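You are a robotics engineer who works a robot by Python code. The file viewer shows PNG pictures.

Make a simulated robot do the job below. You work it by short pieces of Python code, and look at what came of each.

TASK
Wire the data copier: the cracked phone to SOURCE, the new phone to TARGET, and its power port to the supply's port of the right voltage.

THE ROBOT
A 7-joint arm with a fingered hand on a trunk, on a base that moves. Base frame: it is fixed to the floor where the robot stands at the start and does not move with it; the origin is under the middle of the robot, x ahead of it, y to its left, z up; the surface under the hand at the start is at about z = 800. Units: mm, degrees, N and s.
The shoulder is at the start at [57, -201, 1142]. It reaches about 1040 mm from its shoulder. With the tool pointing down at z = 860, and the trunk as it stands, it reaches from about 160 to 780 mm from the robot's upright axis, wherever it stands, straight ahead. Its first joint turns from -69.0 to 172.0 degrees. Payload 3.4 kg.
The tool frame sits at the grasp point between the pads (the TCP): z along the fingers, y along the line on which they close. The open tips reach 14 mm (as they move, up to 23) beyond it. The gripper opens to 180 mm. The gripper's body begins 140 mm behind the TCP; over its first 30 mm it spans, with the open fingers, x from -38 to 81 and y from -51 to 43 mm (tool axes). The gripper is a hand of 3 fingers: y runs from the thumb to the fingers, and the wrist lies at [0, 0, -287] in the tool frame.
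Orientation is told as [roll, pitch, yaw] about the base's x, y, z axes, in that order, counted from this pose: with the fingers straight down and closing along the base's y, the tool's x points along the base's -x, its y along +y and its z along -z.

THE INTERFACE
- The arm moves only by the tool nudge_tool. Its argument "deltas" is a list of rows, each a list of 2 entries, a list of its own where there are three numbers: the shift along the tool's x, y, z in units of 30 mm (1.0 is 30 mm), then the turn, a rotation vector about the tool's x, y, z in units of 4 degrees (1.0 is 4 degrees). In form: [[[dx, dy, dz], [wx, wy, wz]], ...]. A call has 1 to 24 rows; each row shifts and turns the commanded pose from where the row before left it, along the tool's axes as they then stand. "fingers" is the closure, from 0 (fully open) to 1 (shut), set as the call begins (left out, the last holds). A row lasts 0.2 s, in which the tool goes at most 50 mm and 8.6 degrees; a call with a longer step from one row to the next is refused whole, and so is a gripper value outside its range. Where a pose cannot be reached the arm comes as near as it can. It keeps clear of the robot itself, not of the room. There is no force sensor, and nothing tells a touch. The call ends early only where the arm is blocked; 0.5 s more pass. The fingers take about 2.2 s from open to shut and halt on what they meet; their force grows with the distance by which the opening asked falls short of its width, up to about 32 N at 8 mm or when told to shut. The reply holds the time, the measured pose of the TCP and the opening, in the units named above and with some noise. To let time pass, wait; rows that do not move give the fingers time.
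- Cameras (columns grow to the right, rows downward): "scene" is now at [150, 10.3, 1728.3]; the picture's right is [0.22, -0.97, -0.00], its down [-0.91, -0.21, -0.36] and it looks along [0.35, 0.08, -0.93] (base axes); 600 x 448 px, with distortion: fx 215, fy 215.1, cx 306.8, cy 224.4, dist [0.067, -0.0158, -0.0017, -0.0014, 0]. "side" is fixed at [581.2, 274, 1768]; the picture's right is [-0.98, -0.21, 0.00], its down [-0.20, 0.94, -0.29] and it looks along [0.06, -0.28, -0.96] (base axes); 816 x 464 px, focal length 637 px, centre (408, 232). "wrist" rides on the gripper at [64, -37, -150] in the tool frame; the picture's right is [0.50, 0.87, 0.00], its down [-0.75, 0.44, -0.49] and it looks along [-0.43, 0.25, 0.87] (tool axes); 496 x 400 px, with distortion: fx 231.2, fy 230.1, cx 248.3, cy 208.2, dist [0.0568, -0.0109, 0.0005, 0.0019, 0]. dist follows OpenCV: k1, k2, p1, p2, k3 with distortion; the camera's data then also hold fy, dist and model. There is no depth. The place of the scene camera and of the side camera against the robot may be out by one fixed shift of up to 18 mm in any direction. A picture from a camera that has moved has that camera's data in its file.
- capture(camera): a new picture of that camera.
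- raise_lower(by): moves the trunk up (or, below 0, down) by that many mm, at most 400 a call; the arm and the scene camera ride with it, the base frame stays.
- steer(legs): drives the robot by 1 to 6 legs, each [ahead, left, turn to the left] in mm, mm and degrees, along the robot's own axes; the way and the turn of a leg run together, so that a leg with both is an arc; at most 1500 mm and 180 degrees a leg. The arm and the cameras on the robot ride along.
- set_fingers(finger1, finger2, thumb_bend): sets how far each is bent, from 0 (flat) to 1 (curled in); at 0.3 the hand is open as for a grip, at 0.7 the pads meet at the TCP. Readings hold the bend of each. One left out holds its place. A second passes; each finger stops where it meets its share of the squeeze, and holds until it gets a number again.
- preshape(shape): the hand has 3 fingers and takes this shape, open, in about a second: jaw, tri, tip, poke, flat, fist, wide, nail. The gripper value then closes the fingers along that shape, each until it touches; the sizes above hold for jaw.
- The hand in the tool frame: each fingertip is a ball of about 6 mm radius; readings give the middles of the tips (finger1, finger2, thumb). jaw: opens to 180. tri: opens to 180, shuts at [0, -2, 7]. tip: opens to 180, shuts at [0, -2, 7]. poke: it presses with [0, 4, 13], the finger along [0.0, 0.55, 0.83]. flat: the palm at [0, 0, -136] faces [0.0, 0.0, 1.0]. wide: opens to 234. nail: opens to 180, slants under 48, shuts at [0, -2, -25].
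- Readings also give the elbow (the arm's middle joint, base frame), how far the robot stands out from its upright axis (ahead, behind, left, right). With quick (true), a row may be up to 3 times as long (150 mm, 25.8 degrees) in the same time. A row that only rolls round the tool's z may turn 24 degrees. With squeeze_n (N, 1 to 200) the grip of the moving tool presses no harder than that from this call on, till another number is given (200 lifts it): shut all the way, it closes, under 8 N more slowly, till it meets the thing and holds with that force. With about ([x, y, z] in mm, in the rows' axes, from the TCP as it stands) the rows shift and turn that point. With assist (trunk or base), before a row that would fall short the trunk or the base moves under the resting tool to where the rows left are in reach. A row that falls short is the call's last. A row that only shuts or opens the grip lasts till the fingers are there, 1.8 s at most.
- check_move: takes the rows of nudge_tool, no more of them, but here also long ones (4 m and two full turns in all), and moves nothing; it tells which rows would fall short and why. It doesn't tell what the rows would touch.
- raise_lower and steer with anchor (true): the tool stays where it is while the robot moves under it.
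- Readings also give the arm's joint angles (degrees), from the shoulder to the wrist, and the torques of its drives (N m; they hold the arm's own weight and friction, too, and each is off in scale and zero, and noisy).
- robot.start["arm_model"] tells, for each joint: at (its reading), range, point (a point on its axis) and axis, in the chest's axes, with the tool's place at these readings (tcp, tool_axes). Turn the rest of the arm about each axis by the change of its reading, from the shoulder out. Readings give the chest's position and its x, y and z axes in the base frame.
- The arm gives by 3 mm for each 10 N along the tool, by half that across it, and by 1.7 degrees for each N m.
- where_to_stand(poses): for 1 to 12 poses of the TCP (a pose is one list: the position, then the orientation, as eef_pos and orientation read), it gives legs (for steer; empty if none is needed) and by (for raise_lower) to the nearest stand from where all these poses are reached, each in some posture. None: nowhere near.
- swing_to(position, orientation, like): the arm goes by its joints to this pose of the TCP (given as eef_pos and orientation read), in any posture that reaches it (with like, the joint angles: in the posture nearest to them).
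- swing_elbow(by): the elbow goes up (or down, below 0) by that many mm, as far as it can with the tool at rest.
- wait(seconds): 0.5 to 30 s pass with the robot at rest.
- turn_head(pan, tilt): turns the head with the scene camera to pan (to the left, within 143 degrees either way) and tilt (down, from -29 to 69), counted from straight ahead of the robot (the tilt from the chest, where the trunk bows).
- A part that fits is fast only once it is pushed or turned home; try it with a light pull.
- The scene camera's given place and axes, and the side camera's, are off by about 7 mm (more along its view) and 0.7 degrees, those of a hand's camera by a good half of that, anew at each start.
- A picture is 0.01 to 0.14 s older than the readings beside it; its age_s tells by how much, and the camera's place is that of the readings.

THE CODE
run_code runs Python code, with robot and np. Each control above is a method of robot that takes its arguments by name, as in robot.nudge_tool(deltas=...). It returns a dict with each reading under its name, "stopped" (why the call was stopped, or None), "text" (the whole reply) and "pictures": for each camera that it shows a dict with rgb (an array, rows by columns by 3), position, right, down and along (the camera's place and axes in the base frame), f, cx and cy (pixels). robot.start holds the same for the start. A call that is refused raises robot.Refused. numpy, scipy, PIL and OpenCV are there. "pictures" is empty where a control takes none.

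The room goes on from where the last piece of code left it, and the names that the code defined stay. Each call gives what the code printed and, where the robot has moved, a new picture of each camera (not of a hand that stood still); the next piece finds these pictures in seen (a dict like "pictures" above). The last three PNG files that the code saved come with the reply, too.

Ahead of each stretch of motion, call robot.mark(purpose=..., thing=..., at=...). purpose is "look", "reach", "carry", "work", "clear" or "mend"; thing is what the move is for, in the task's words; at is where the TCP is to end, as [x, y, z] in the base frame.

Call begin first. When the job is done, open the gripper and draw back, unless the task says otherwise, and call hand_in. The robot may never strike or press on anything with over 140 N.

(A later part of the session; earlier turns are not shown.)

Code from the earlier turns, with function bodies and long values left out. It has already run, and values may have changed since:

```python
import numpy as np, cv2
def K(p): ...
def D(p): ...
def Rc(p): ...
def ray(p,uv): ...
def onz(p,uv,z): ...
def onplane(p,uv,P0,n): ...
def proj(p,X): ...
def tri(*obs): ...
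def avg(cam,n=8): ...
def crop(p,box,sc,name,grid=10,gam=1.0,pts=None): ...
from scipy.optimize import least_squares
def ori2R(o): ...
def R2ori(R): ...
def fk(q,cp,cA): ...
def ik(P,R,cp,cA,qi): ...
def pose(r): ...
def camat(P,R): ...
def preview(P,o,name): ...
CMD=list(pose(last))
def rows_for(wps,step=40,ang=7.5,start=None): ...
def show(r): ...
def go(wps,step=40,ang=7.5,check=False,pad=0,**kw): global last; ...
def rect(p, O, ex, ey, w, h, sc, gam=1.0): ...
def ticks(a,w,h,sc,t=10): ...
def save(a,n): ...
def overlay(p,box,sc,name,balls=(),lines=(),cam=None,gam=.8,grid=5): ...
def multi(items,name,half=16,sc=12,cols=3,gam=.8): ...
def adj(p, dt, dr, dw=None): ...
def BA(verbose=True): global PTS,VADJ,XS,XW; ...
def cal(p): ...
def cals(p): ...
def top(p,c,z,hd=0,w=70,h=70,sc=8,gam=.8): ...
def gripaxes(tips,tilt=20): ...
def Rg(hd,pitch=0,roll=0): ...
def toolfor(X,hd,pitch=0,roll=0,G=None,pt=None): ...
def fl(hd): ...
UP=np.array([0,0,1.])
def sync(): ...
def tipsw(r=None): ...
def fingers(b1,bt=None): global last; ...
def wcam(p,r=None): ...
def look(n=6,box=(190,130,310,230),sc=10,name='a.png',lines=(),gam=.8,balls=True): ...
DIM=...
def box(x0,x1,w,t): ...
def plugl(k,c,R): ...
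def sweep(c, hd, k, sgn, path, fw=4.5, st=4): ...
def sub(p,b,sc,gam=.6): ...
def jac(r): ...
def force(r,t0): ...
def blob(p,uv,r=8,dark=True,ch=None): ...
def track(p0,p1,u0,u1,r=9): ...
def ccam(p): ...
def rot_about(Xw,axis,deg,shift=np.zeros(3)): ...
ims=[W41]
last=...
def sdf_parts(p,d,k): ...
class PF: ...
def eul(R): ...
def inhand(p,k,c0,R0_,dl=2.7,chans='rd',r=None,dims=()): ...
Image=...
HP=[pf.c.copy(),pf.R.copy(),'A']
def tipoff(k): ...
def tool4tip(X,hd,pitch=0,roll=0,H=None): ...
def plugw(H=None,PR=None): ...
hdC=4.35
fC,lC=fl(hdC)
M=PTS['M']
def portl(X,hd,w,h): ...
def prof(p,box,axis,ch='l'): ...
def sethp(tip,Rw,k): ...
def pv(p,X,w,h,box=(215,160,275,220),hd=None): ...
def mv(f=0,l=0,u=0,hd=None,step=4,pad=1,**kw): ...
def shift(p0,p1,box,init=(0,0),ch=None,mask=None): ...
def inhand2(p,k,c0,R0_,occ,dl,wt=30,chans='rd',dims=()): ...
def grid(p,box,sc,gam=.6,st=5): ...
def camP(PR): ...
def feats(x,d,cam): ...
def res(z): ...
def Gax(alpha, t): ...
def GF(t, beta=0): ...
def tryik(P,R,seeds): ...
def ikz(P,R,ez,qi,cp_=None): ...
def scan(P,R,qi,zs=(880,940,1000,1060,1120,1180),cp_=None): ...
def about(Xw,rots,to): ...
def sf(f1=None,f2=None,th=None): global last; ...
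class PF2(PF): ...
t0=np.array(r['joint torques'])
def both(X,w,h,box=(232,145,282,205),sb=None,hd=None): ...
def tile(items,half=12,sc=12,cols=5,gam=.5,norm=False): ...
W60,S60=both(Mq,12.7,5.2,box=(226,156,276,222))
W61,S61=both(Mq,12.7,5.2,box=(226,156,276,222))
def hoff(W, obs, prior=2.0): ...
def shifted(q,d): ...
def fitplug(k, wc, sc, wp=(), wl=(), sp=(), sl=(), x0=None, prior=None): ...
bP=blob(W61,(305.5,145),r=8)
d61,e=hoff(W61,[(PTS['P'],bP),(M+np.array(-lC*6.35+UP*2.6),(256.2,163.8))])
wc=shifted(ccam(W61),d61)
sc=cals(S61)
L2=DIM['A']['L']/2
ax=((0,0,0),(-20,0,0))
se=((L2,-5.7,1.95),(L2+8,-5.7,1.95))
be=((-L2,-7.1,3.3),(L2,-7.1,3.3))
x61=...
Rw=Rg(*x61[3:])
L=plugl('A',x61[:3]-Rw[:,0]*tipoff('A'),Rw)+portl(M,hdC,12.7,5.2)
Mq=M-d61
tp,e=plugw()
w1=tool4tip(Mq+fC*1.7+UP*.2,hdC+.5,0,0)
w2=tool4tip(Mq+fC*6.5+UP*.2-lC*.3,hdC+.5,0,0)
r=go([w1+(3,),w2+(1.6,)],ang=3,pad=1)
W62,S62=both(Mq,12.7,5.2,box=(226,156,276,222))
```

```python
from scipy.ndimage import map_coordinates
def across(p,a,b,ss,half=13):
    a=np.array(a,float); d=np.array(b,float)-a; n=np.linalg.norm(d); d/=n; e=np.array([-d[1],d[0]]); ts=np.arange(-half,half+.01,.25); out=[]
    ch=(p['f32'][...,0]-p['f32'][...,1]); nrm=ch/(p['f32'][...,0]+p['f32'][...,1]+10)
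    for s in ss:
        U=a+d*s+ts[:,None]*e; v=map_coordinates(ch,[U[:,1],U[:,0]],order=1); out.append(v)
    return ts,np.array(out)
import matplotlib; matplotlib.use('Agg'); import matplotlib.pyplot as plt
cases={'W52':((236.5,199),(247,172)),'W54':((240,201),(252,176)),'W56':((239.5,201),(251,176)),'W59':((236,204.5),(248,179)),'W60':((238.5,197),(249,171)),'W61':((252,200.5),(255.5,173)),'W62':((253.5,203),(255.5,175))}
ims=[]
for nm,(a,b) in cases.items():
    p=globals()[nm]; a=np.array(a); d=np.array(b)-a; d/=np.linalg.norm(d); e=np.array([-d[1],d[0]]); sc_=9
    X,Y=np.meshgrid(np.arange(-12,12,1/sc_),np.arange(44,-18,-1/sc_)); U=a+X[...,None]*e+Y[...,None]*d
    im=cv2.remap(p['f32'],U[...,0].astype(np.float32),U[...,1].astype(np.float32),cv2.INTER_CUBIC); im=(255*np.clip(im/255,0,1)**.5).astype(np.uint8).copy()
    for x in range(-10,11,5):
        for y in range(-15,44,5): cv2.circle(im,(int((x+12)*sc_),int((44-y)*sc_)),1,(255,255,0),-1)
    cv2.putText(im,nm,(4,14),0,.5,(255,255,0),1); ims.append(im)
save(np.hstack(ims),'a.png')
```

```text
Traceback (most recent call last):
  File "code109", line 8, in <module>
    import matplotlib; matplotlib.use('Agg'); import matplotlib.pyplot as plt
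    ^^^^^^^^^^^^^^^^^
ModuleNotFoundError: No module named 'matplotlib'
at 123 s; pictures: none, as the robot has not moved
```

```python
cases={'W52':((236.5,199),(247,172)),'W54':((240,201),(252,176)),'W56':((239.5,201),(251,176)),'W59':((236,204.5),(248,179)),'W60':((238.5,197),(249,171)),'W61':((252,200.5),(255.5,173)),'W62':((253.5,203),(255.5,175))}
def strip(p,a,b,nm='',sc_=9,gam=.5):
    a=np.array(a,float); d=np.array(b)-a; d/=np.linalg.norm(d); e=np.array([-d[1],d[0]])
    X,Y=np.meshgrid(np.arange(-12,12,1/sc_),np.arange(44,-18,-1/sc_)); U=a+X[...,None]*e+Y[...,None]*d
    im=cv2.remap(p['f32'],U[...,0].astype(np.float32),U[...,1].astype(np.float32),cv2.INTER_CUBIC); im=(255*np.clip(im/255,0,1)**gam).astype(np.uint8).copy()
    for x in range(-10,11,5):
        for y in range(-15,44,5): cv2.circle(im,(int((x+12)*sc_),int((44-y)*sc_)),1,(255,255,0),-1)
    cv2.putText(im,nm,(4,14),0,.5,(255,255,0),1); return im
ims=[strip(globals()[nm],*v,nm,sc_=14) for nm,v in cases.items()]
save(np.hstack(ims[:4]),'a.png'); save(np.hstack([ims[2]]+ims[4:]),'b.png')
```

```text
at 123 s; pictures: a.png, b.png
```

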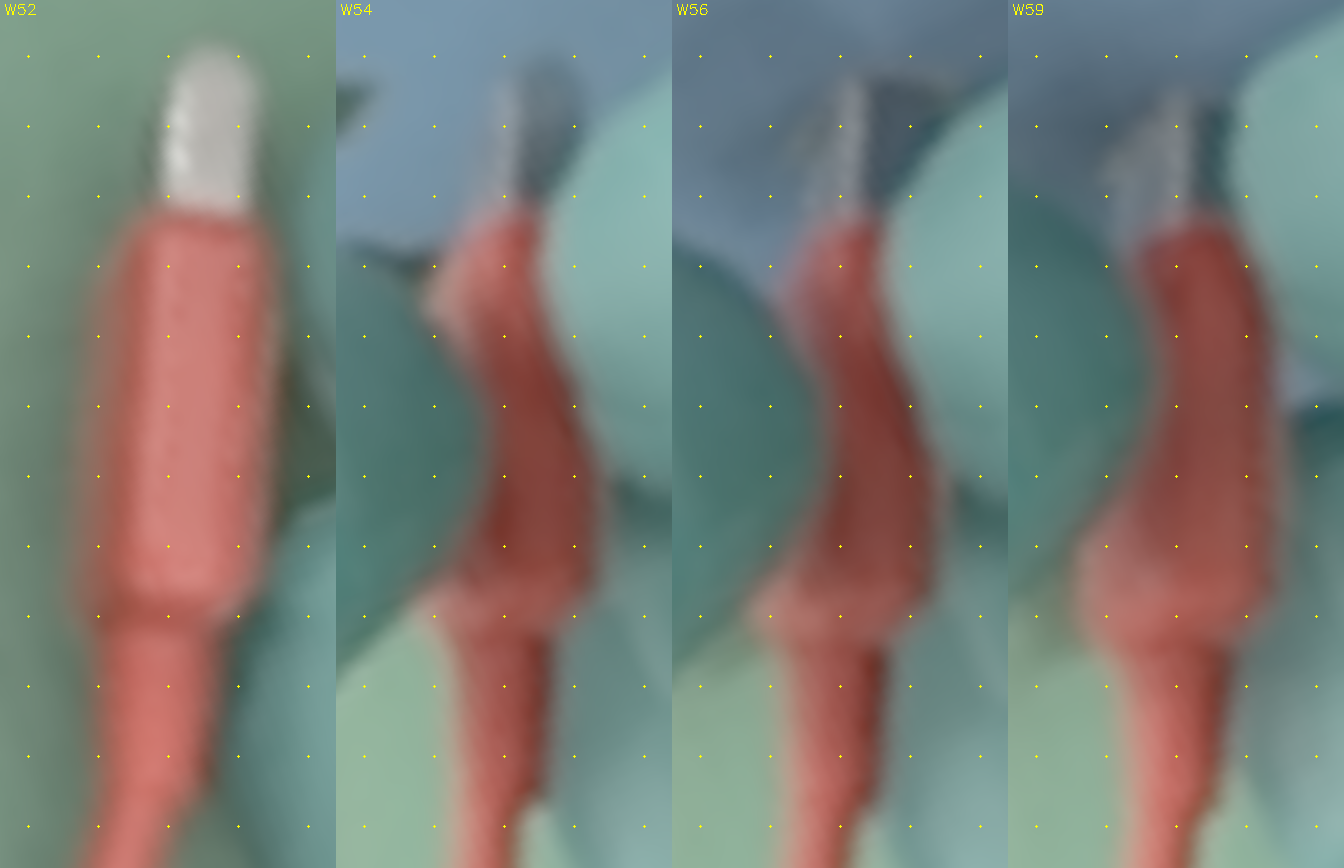

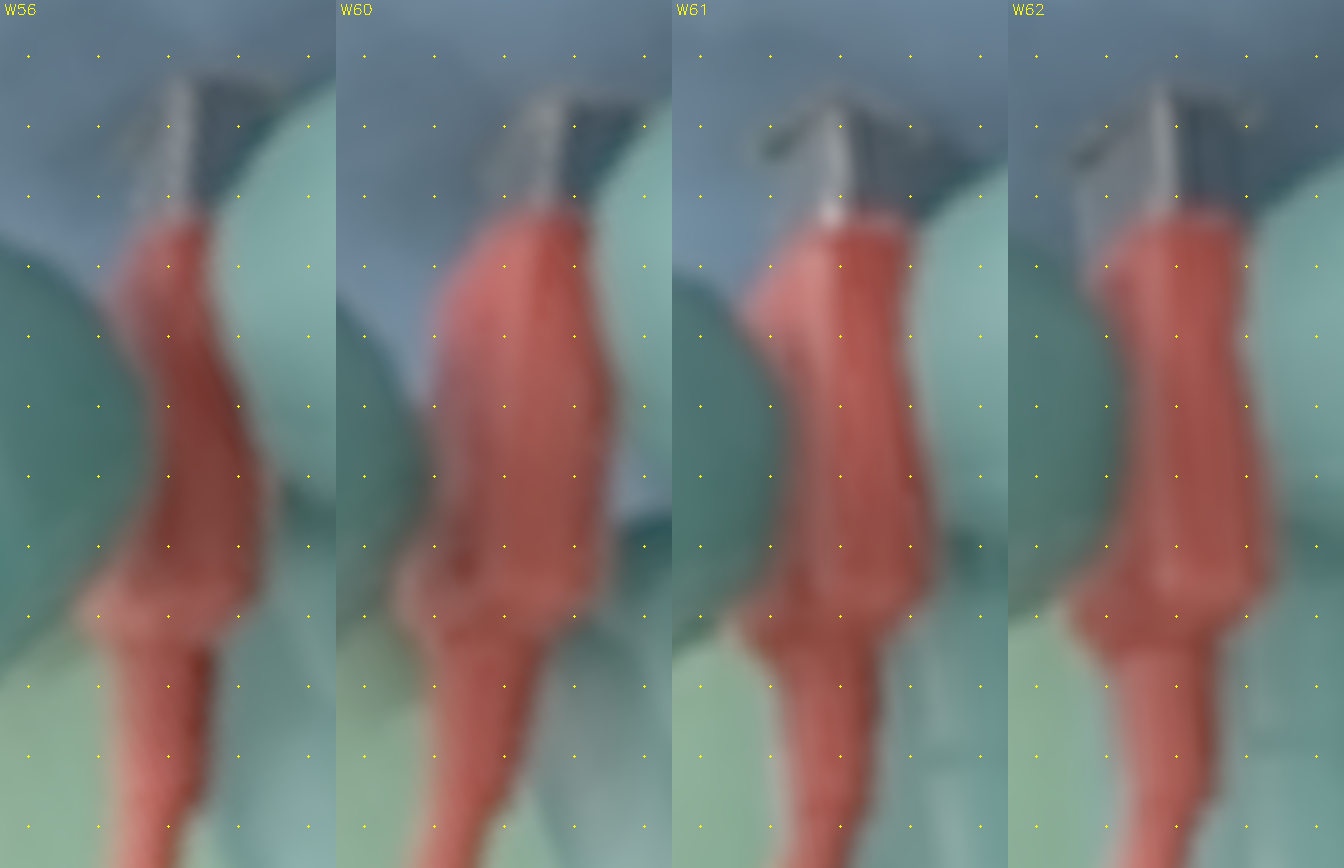

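```python
def blob2(p,u,r=8):
    for i in range(3): u=blob(p,u,r=r)
    return u
bP=blob2(W62,(309,134)); print(bP)
d62,e=hoff(W62,[(PTS['P'],bP),(M+np.array(-lC*6.35+UP*2.6),(255.2,164.9)),(M+np.array(lC*6.35+UP*2.6),(248.0,169.8))]); print(d62,e,d62@np.array([fC,lC,UP]).T)
wc=shifted(ccam(W62),d62); sc=cals(S62)
v=wc['position']-M; print('elev',np.degrees(np.arctan2(v[2],-v@lC)),v@np.array([fC,lC,UP]).T)
x62=fitplug('A',wc,sc,wp=[((-L2-10,0,0),(252,217.2)),((L2,-7.1,3.3),(254,174.4))],wl=[(*ax,(252.6,207)),(*se,(254.9,166)),(*se,(254.6,173.5)),(*be,(252.8,199)),((-L2,6.4,3.7),(L2,6.4,3.7),(245.4,202.5)),((-L2,-6.4,-3.7),(L2,-6.4,-3.7),(260.8,200))],
  sl=[(*ax,(298,293.9)),((L2,0,0),(L2+8,0,0),(277.5,292.5)),((L2,-5,4),(L2,5,4),(279.6,292))],x0=[*M,10,0,0],prior=lambda x:[x[5]/20])
print((x62[:3]-M)@np.array([fC,lC,UP]).T)
Rw=Rg(*x62[3:]); L=plugl('A',x62[:3]-Rw[:,0]*tipoff('A'),Rw)+portl(M,hdC,12.7,5.2)
overlay(W62,(226,156,276,222),14,'a.png',[],L,cam=wc,gam=.6); overlay(S62,(265,276,311,310),16,'c.png',[],L,cam=sc)
```

```text
[308.4  134.13]
[-1.95  1.05  0.85] [-1.41 -2.19  1.55  1.2   0.33  2.06 -0.98  0.52  0.43] [-1.87  1.19  0.85]
elev 25.78782582689231 [ -76.63 -153.07   73.96]
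tip [809.48 136.07 841.85] hd,pitch,roll [ 8.36  3.13 -4.81] sd [0.34 0.64 0.48 1.45 1.   1.82] res [ 0.4 -0.2 -0.4 -0.4  0.1 -0.2 -0.2  0.4  0.4 -0.3 -0.2  0.1  0.7 -0.2]
[1.26 0.31 0.27]
at 123 s; pictures: a.png, c.png
```

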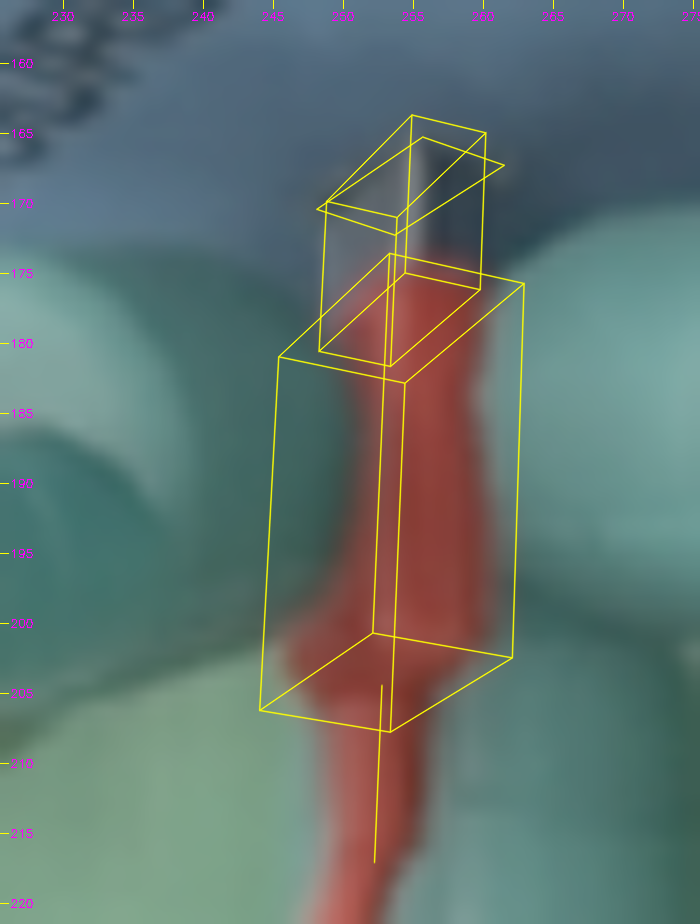

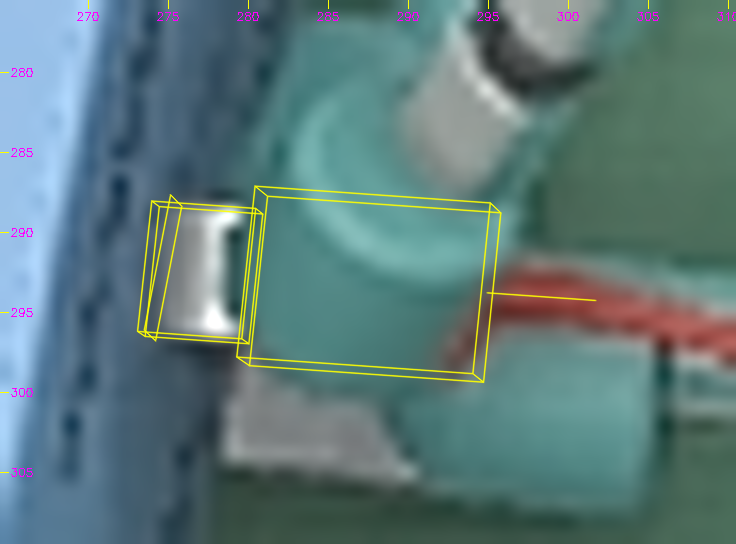

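```python
w=tool4tip(Mq+fC*6.3+UP*.1-lC*.3,hdC-3,-2.5,6)
r=go([w],ang=1.5,pad=2); print(r['elbow'])
W63,S63=both(Mq,12.7,5.2,box=(226,156,276,222))
```

```text
t 125.0 pos [784.2, 130.9, 841.4] ori [-77.7, -11.8, 134.6] w 1.3 stop None
 tips [[7.9, 9.3, 8.5], [0.0, 11.1, 5.0], [0.7, -4.8, 3.8]] q [71.8, 61.7, -86.0, 109.2, 134.8, 2.4, 130.0] tq [15.98, 6.17, 11.0, -0.22, -0.34, 1.02, -0.29] cmd [786.1 131.5 843.1] [-77.6 -11.9 134.3]
[327.6, -278.6, 1056.1]
at 129 s; pictures: scene, wrist, side, a.png, c.png
```

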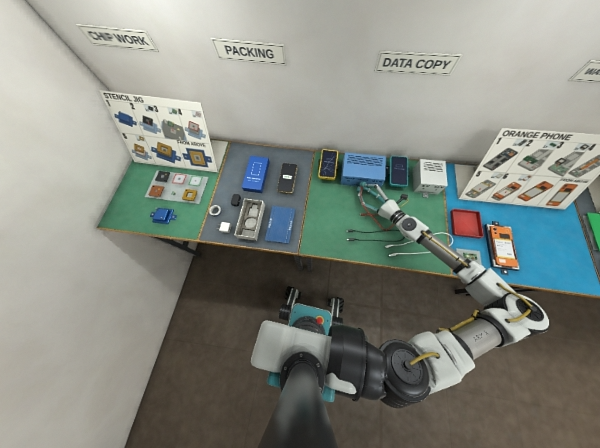

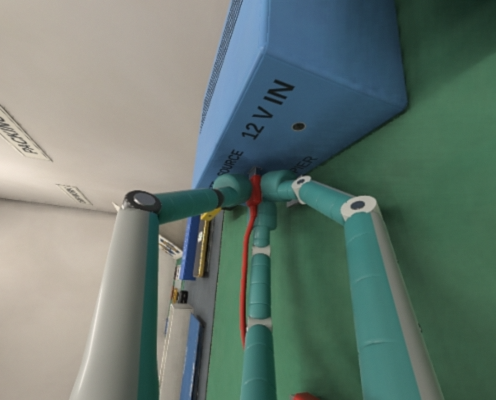

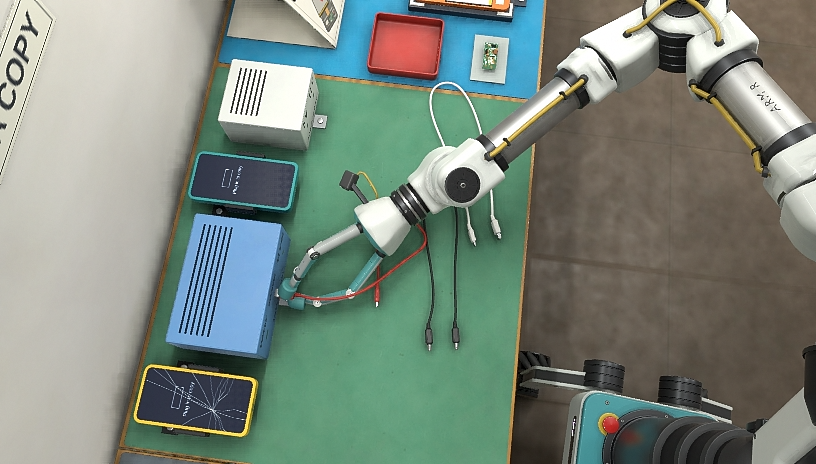

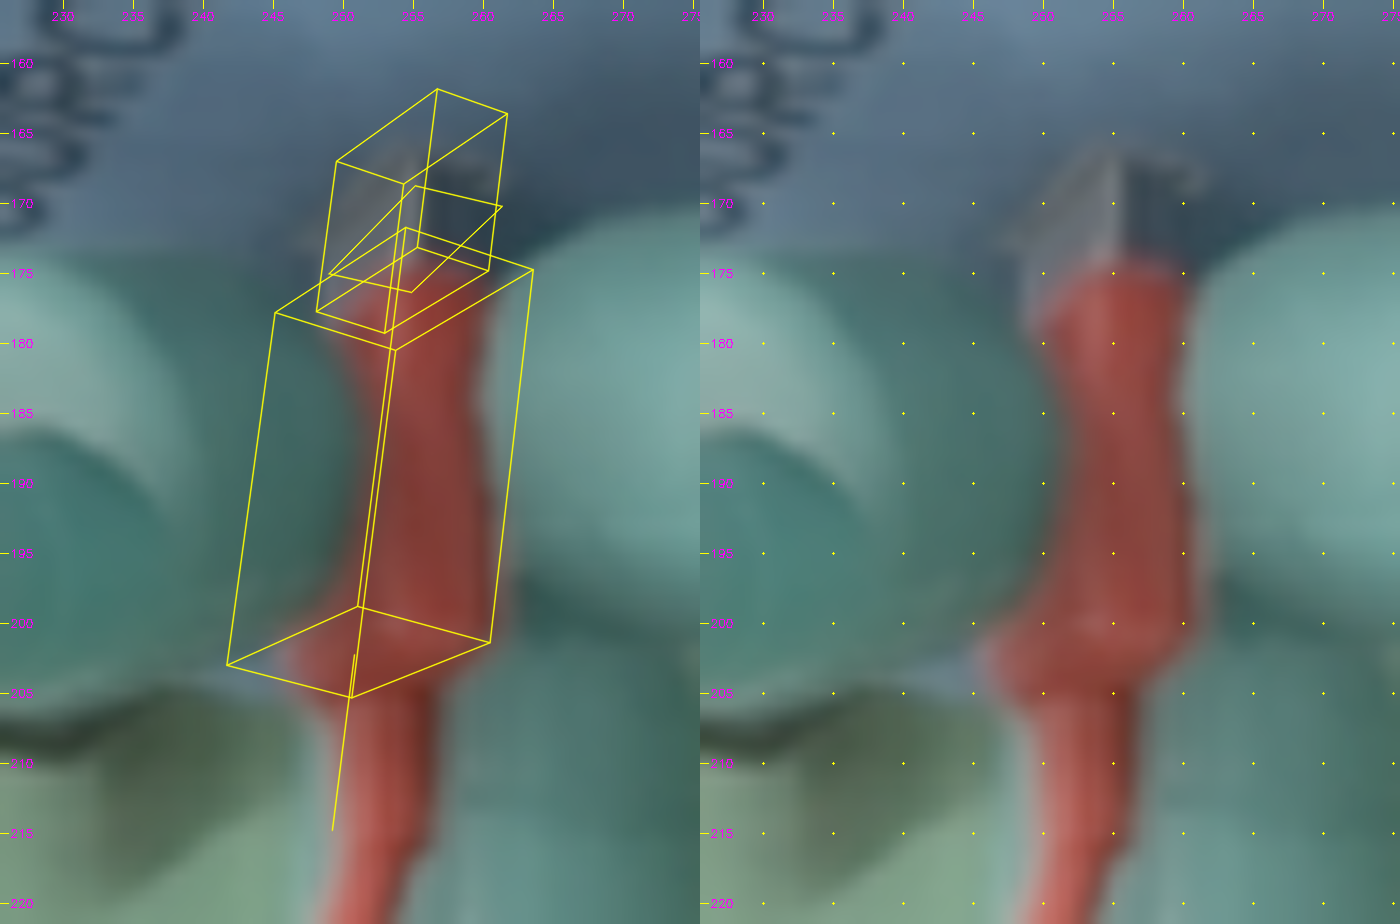

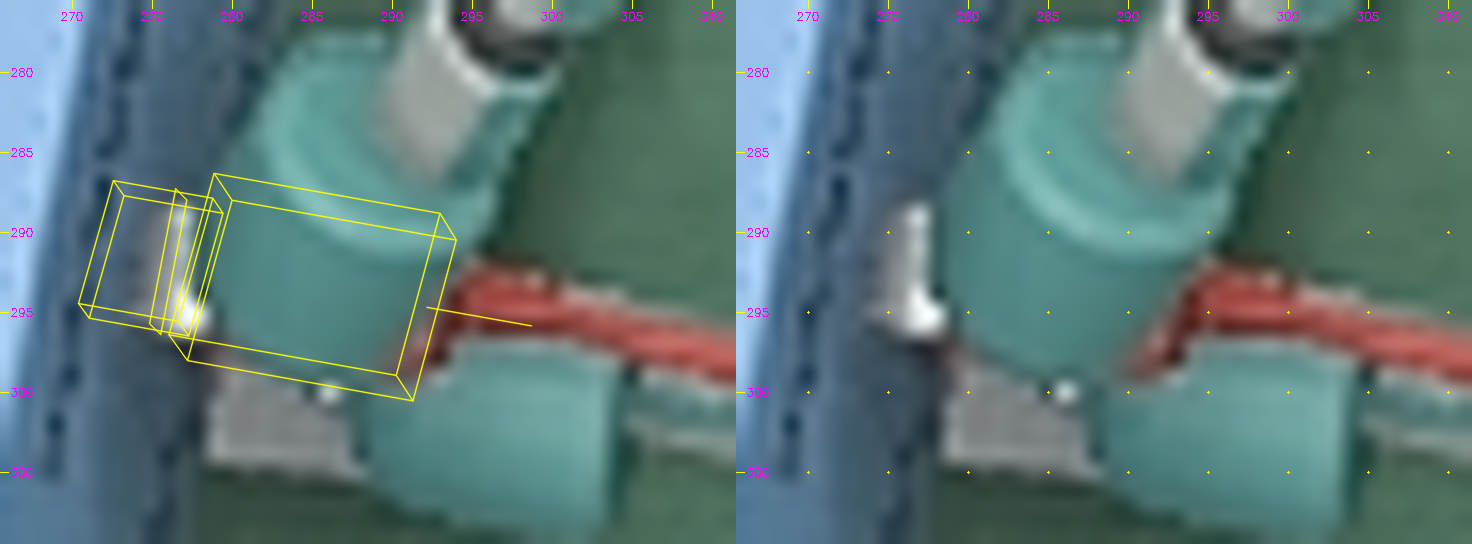

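```python
t1=np.array(last['joint torques'])
r=mv(5,0,.3,step=1.7); print(force(r,t1))
W64,S64=both(Mq,12.7,5.2,box=(226,156,276,222))
```

```text
t 129.6 pos [786.9, 130.1, 843.1] ori [-77.6, -12.0, 134.6] w 1.2 stop None
 tips [[7.9, 9.3, 8.5], [-0.9, 11.7, 5.3], [0.7, -4.8, 3.8]] q [71.7, 61.4, -85.8, 108.6, 134.7, 1.8, 130.2] tq [17.69, 5.3, 12.63, -3.41, -0.64, 2.0, -0.18] cmd [791.1 131.9 843.4] [-77.6 -11.9 134.3]
(array([-8.9, -2.3,  2.6]), array([ 0.8, -0.1,  0.7, -0.6, -0.1, -0.1,  0.1]))
at 136 s; pictures: scene, wrist, side, a.png, c.png
```

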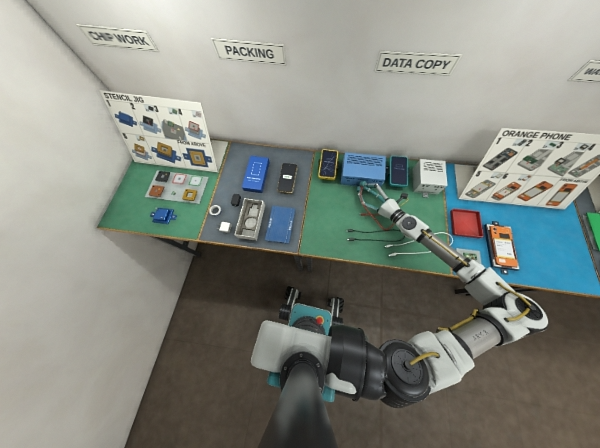

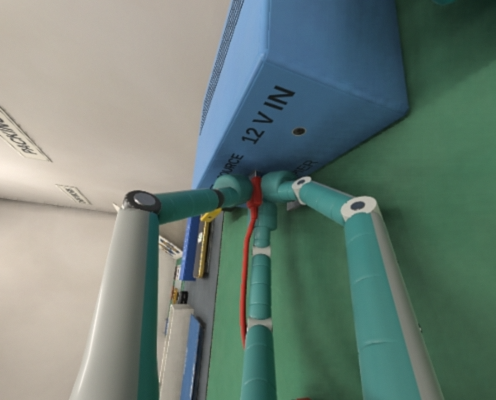

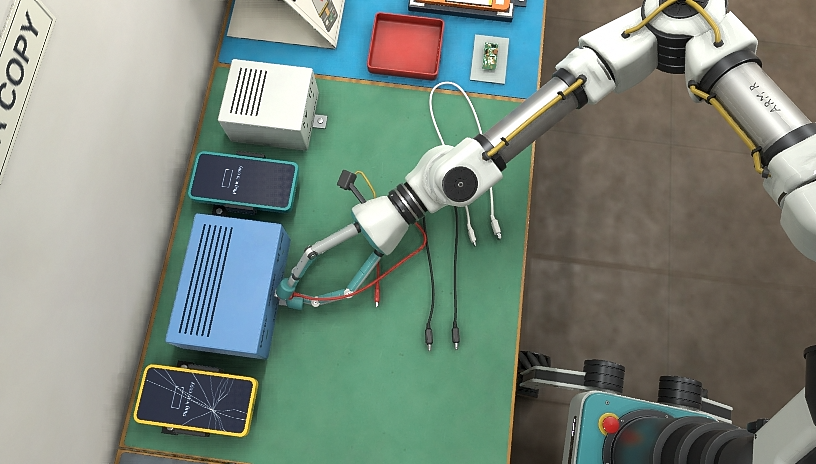

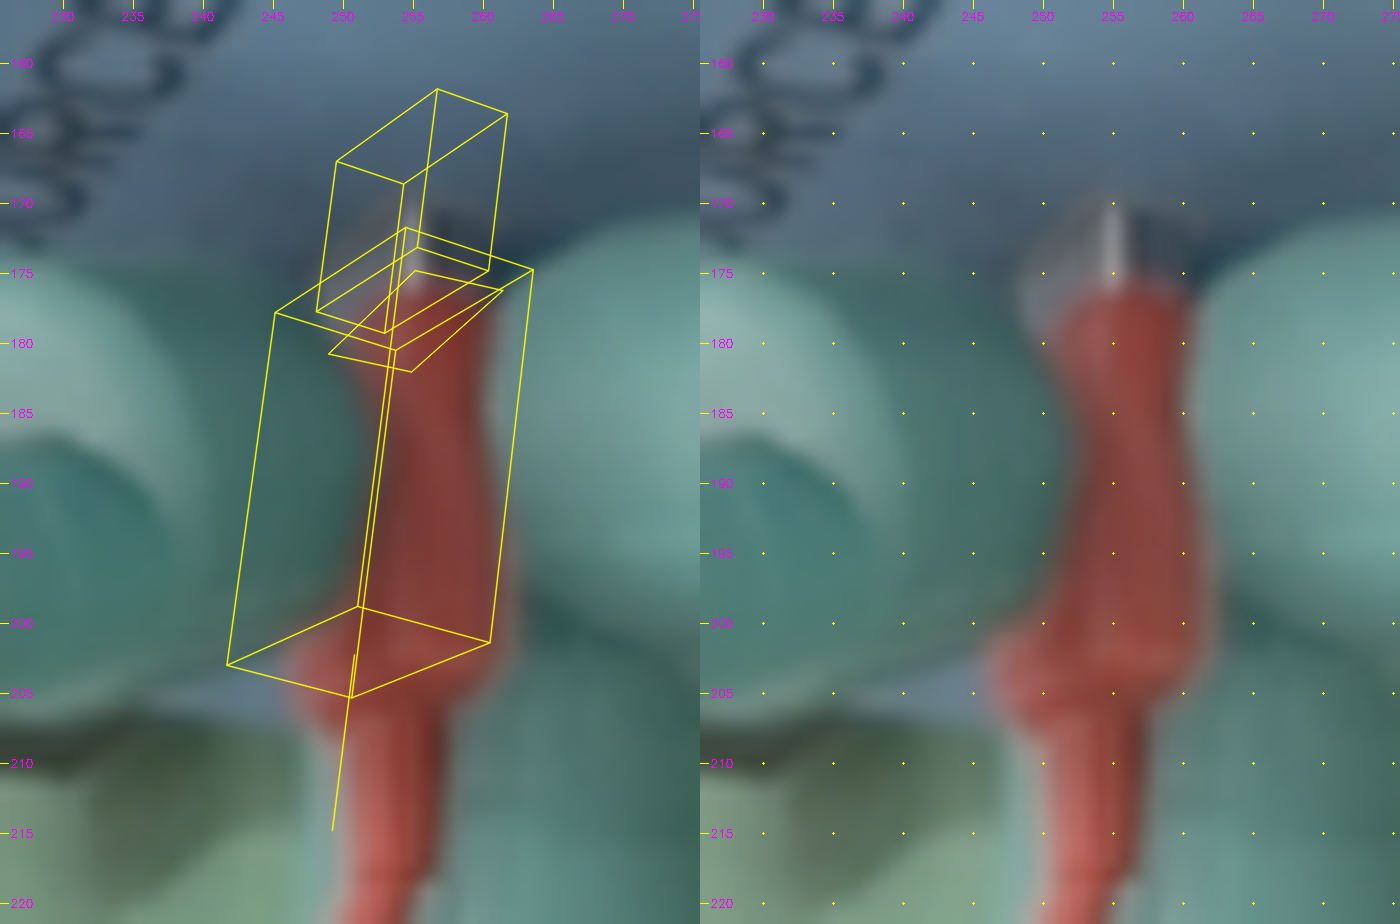

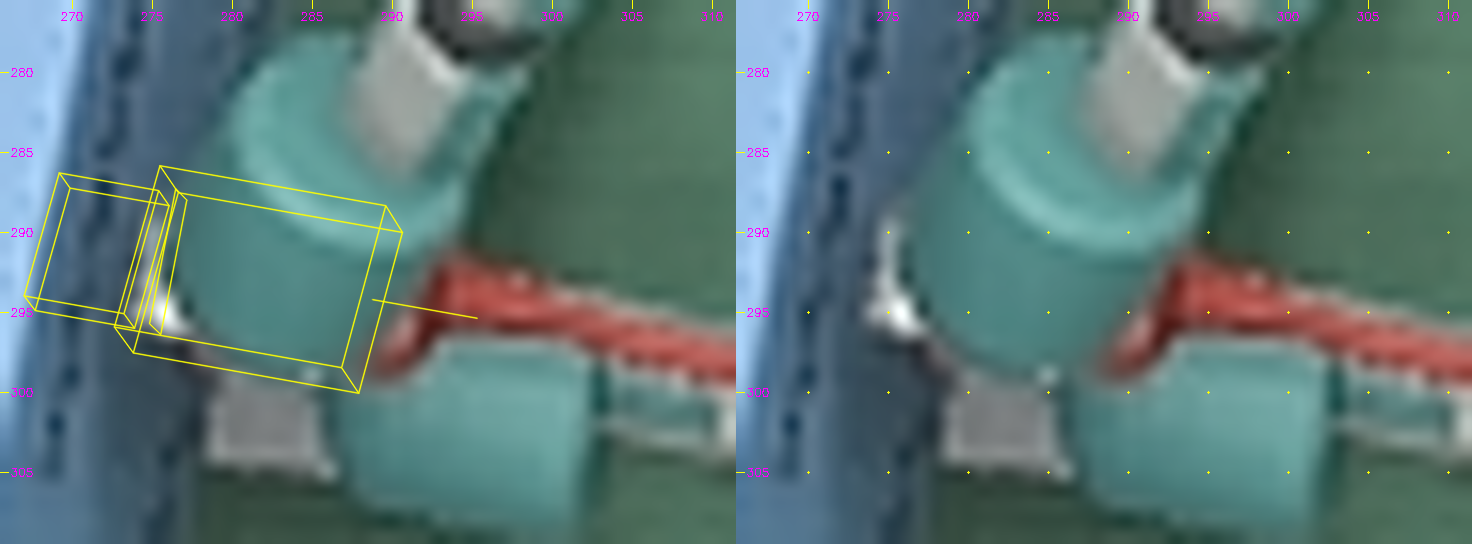

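```python
W65=avg('wrist',3); S65=avg('side',2)
save(np.hstack([grid(p,(236,160,272,222),14,.5) for p in(W63,W64,W65)]),'b.png')
bP=blob2(W65,(299,131)); print(bP)
d65,e=hoff(W65,[(PTS['P'],bP),(M+np.array(-lC*6.35+UP*2.6),(255.0,169.5))]); print(d65,e,d65@np.array([fC,lC,UP]).T)
wc=shifted(ccam(W65),d65); sc=cals(S65)
x65=fitplug('A',wc,sc,wp=[((-L2-10,0,0),(253.8,218.5)),((L2,-7.1,3.3),(254.5,175.8))],wl=[(*ax,(253.7,209)),(*se,(255.0,170.5)),(*se,(255.0,175)),(*be,(254.2,201)),((-L2,6.4,3.7),(L2,6.4,3.7),(246,203.5)),((-L2,-6.4,-3.7),(L2,-6.4,-3.7),(262.5,200))],
  sl=[(*ax,(296,294.3)),((L2,0,0),(L2+8,0,0),(275.5,292.3)),((-L2,-5,4),(-L2,5,4),(291,296))],x0=[*M,10,0,0],prior=lambda x:[x[5]/20])
print((x65[:3]-M)@np.array([fC,lC,UP]).T)
```

```text
[298.78 131.01]
[-3.19 -0.47  1.5 ] [-0.22 -0.76  0.21  1.23 -1.59 -0.23  0.75] [-3.21 -0.23  1.5 ]
tip [812.54 136.21 842.54] hd,pitch,roll [5.9  2.58 4.14] sd [0.33 0.66 0.45 1.44 0.9  1.89] res [ 0.  -0.9 -0.2 -0.9  0.4 -0.3 -0.2 -0.1  0.2  0.8 -0.7 -0.   2.2  0.2]
[4.32 0.22 0.95]
at 136 s; pictures: b.png
```

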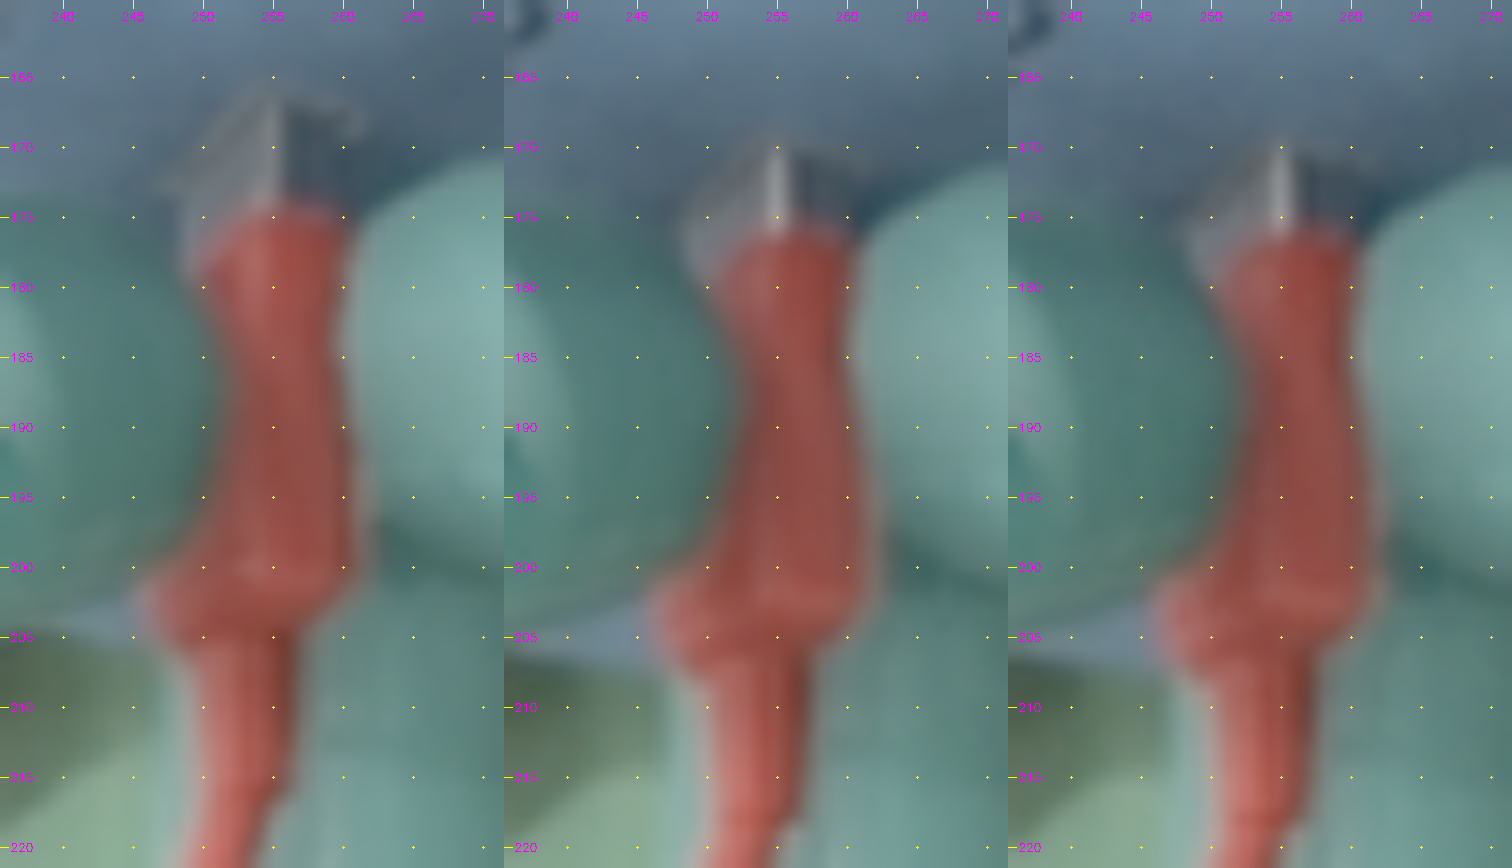

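```python
tp,e=plugw(); print(tp-Mq,e)
w=tool4tip(tp+fC*3,hdC-4,-4.5,3)
r=go([w],ang=1,pad=1); print(force(r,t1))
def both(X,w,h,box=(232,145,282,205),hd=None,n=4):
    W=avg('wrist',n); S=avg('side',max(2,n-1)); q=ccam(W); hd=hdC if hd is None else hd
    L=portl(X,hd,w,h)+plugl(HP[2],CMD[0]+CMD[1]@HP[0],CMD[1]@HP[1])
    overlay(W,box,14,'a.png',[],L,cam=q,gam=.6); save(np.hstack([np.array(Image.open('a.png')),grid(W,box,14,.55)]),'a.png')
    u=proj(cals(S),X).round().astype(int); sb=(u[0]-10,u[1]-16,u[0]+36,u[1]+18)
    overlay(S,sb,16,'c.png',[],L,cam=cals(S)); save(np.hstack([np.array(Image.open('c.png')),grid(S,sb,16,.8)]),'c.png')
    return W,S
W66,S66=both(Mq,12.7,5.2,box=(226,156,276,222))
```

```text
[11.29  0.56  0.4 ] [ 1.35 -2.5   6.  ]
t 137.2 pos [790.4, 133.6, 843.8] ori [-74.2, -11.1, 132.9] w 1.2 stop None
 tips [[7.9, 9.3, 8.5], [-0.9, 11.7, 5.3], [-0.7, -4.5, 4.1]] q [87.7, 59.9, -103.0, 109.1, 142.6, 6.1, 128.4] tq [17.54, 1.36, 11.91, -3.11, -0.51, 1.71, -0.28] cmd [794.1 132.6 844.5] [-74.1 -11.  132.7]
(array([-14.7,  -9. ,   6.7]), array([ 1.6, -0.1,  0.4, -0.6,  0. , -0.2,  0. ]))
at 137 s; pictures: scene, wrist, side, a.png, c.png
```

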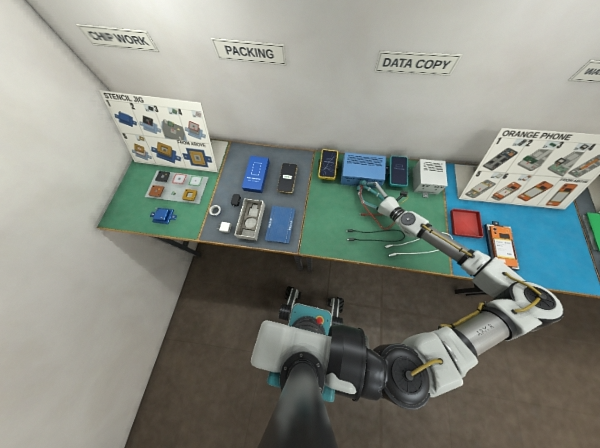

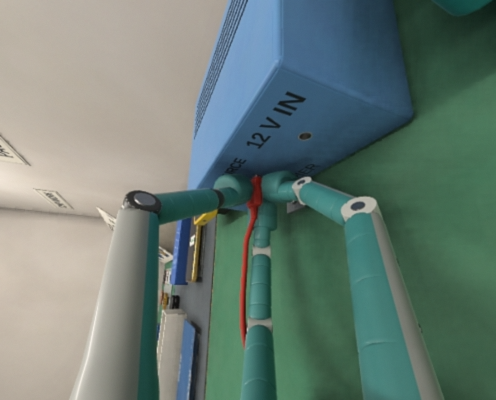

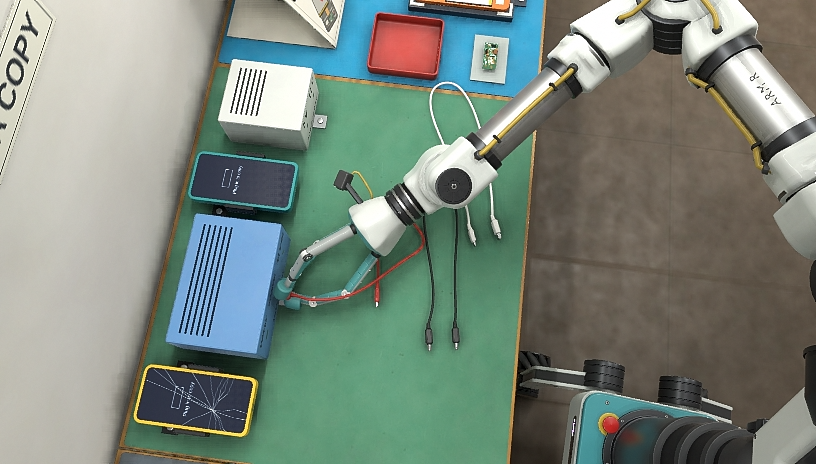

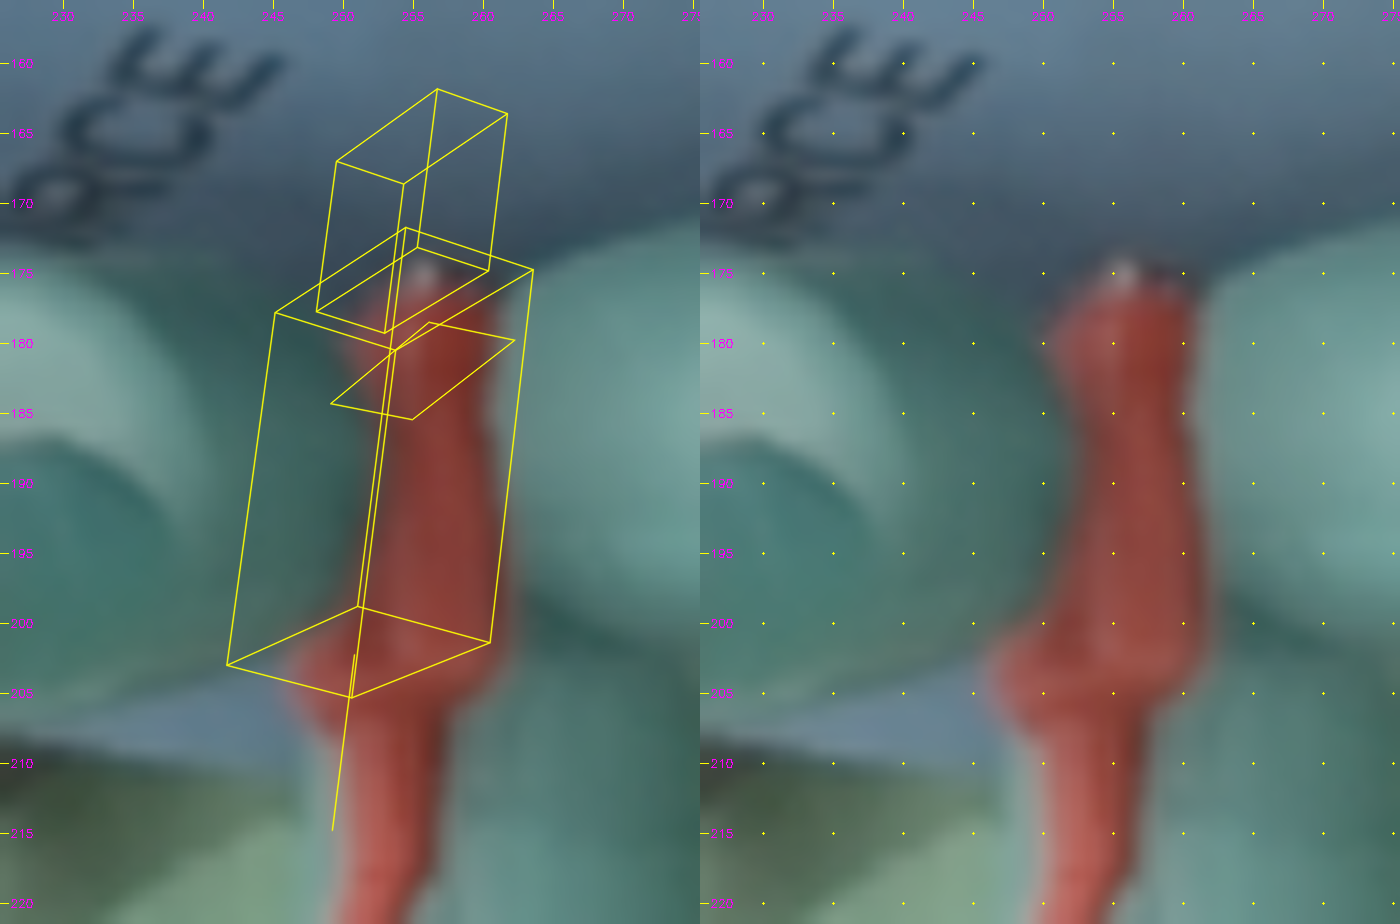

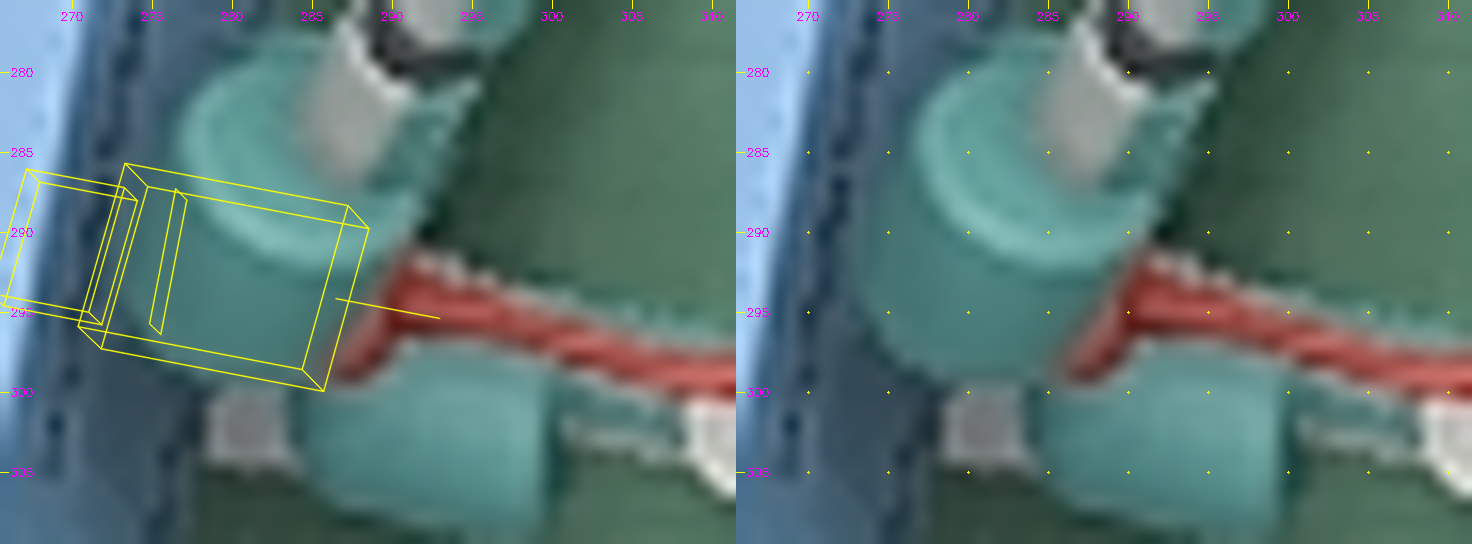

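```python
t2=np.array(last['joint torques'])
r=mv(4.5,0,0,step=1.5); print(force(r,t2))
W67,S67=both(Mq,12.7,5.2,box=(226,156,276,222))
```

```text
t 138.1 pos [792.0, 132.3, 844.8] ori [-74.1, -11.2, 133.1] w 1.2 stop None
 tips [[7.3, 10.1, 8.4], [-1.5, 11.8, 4.7], [-0.7, -4.5, 4.1]] q [87.5, 59.6, -102.7, 108.4, 142.4, 5.4, 128.7] tq [17.97, 1.73, 13.15, -6.13, -0.85, 2.61, -0.17] cmd [798.6 133.  844.5] [-74.1 -11.  132.7]
(array([-6.4, -0.5,  1.9]), array([-0.2,  0.1,  0.7, -0.5, -0.1, -0.1,  0.1]))
at 138 s; pictures: scene, wrist, side, a.png, c.png
```

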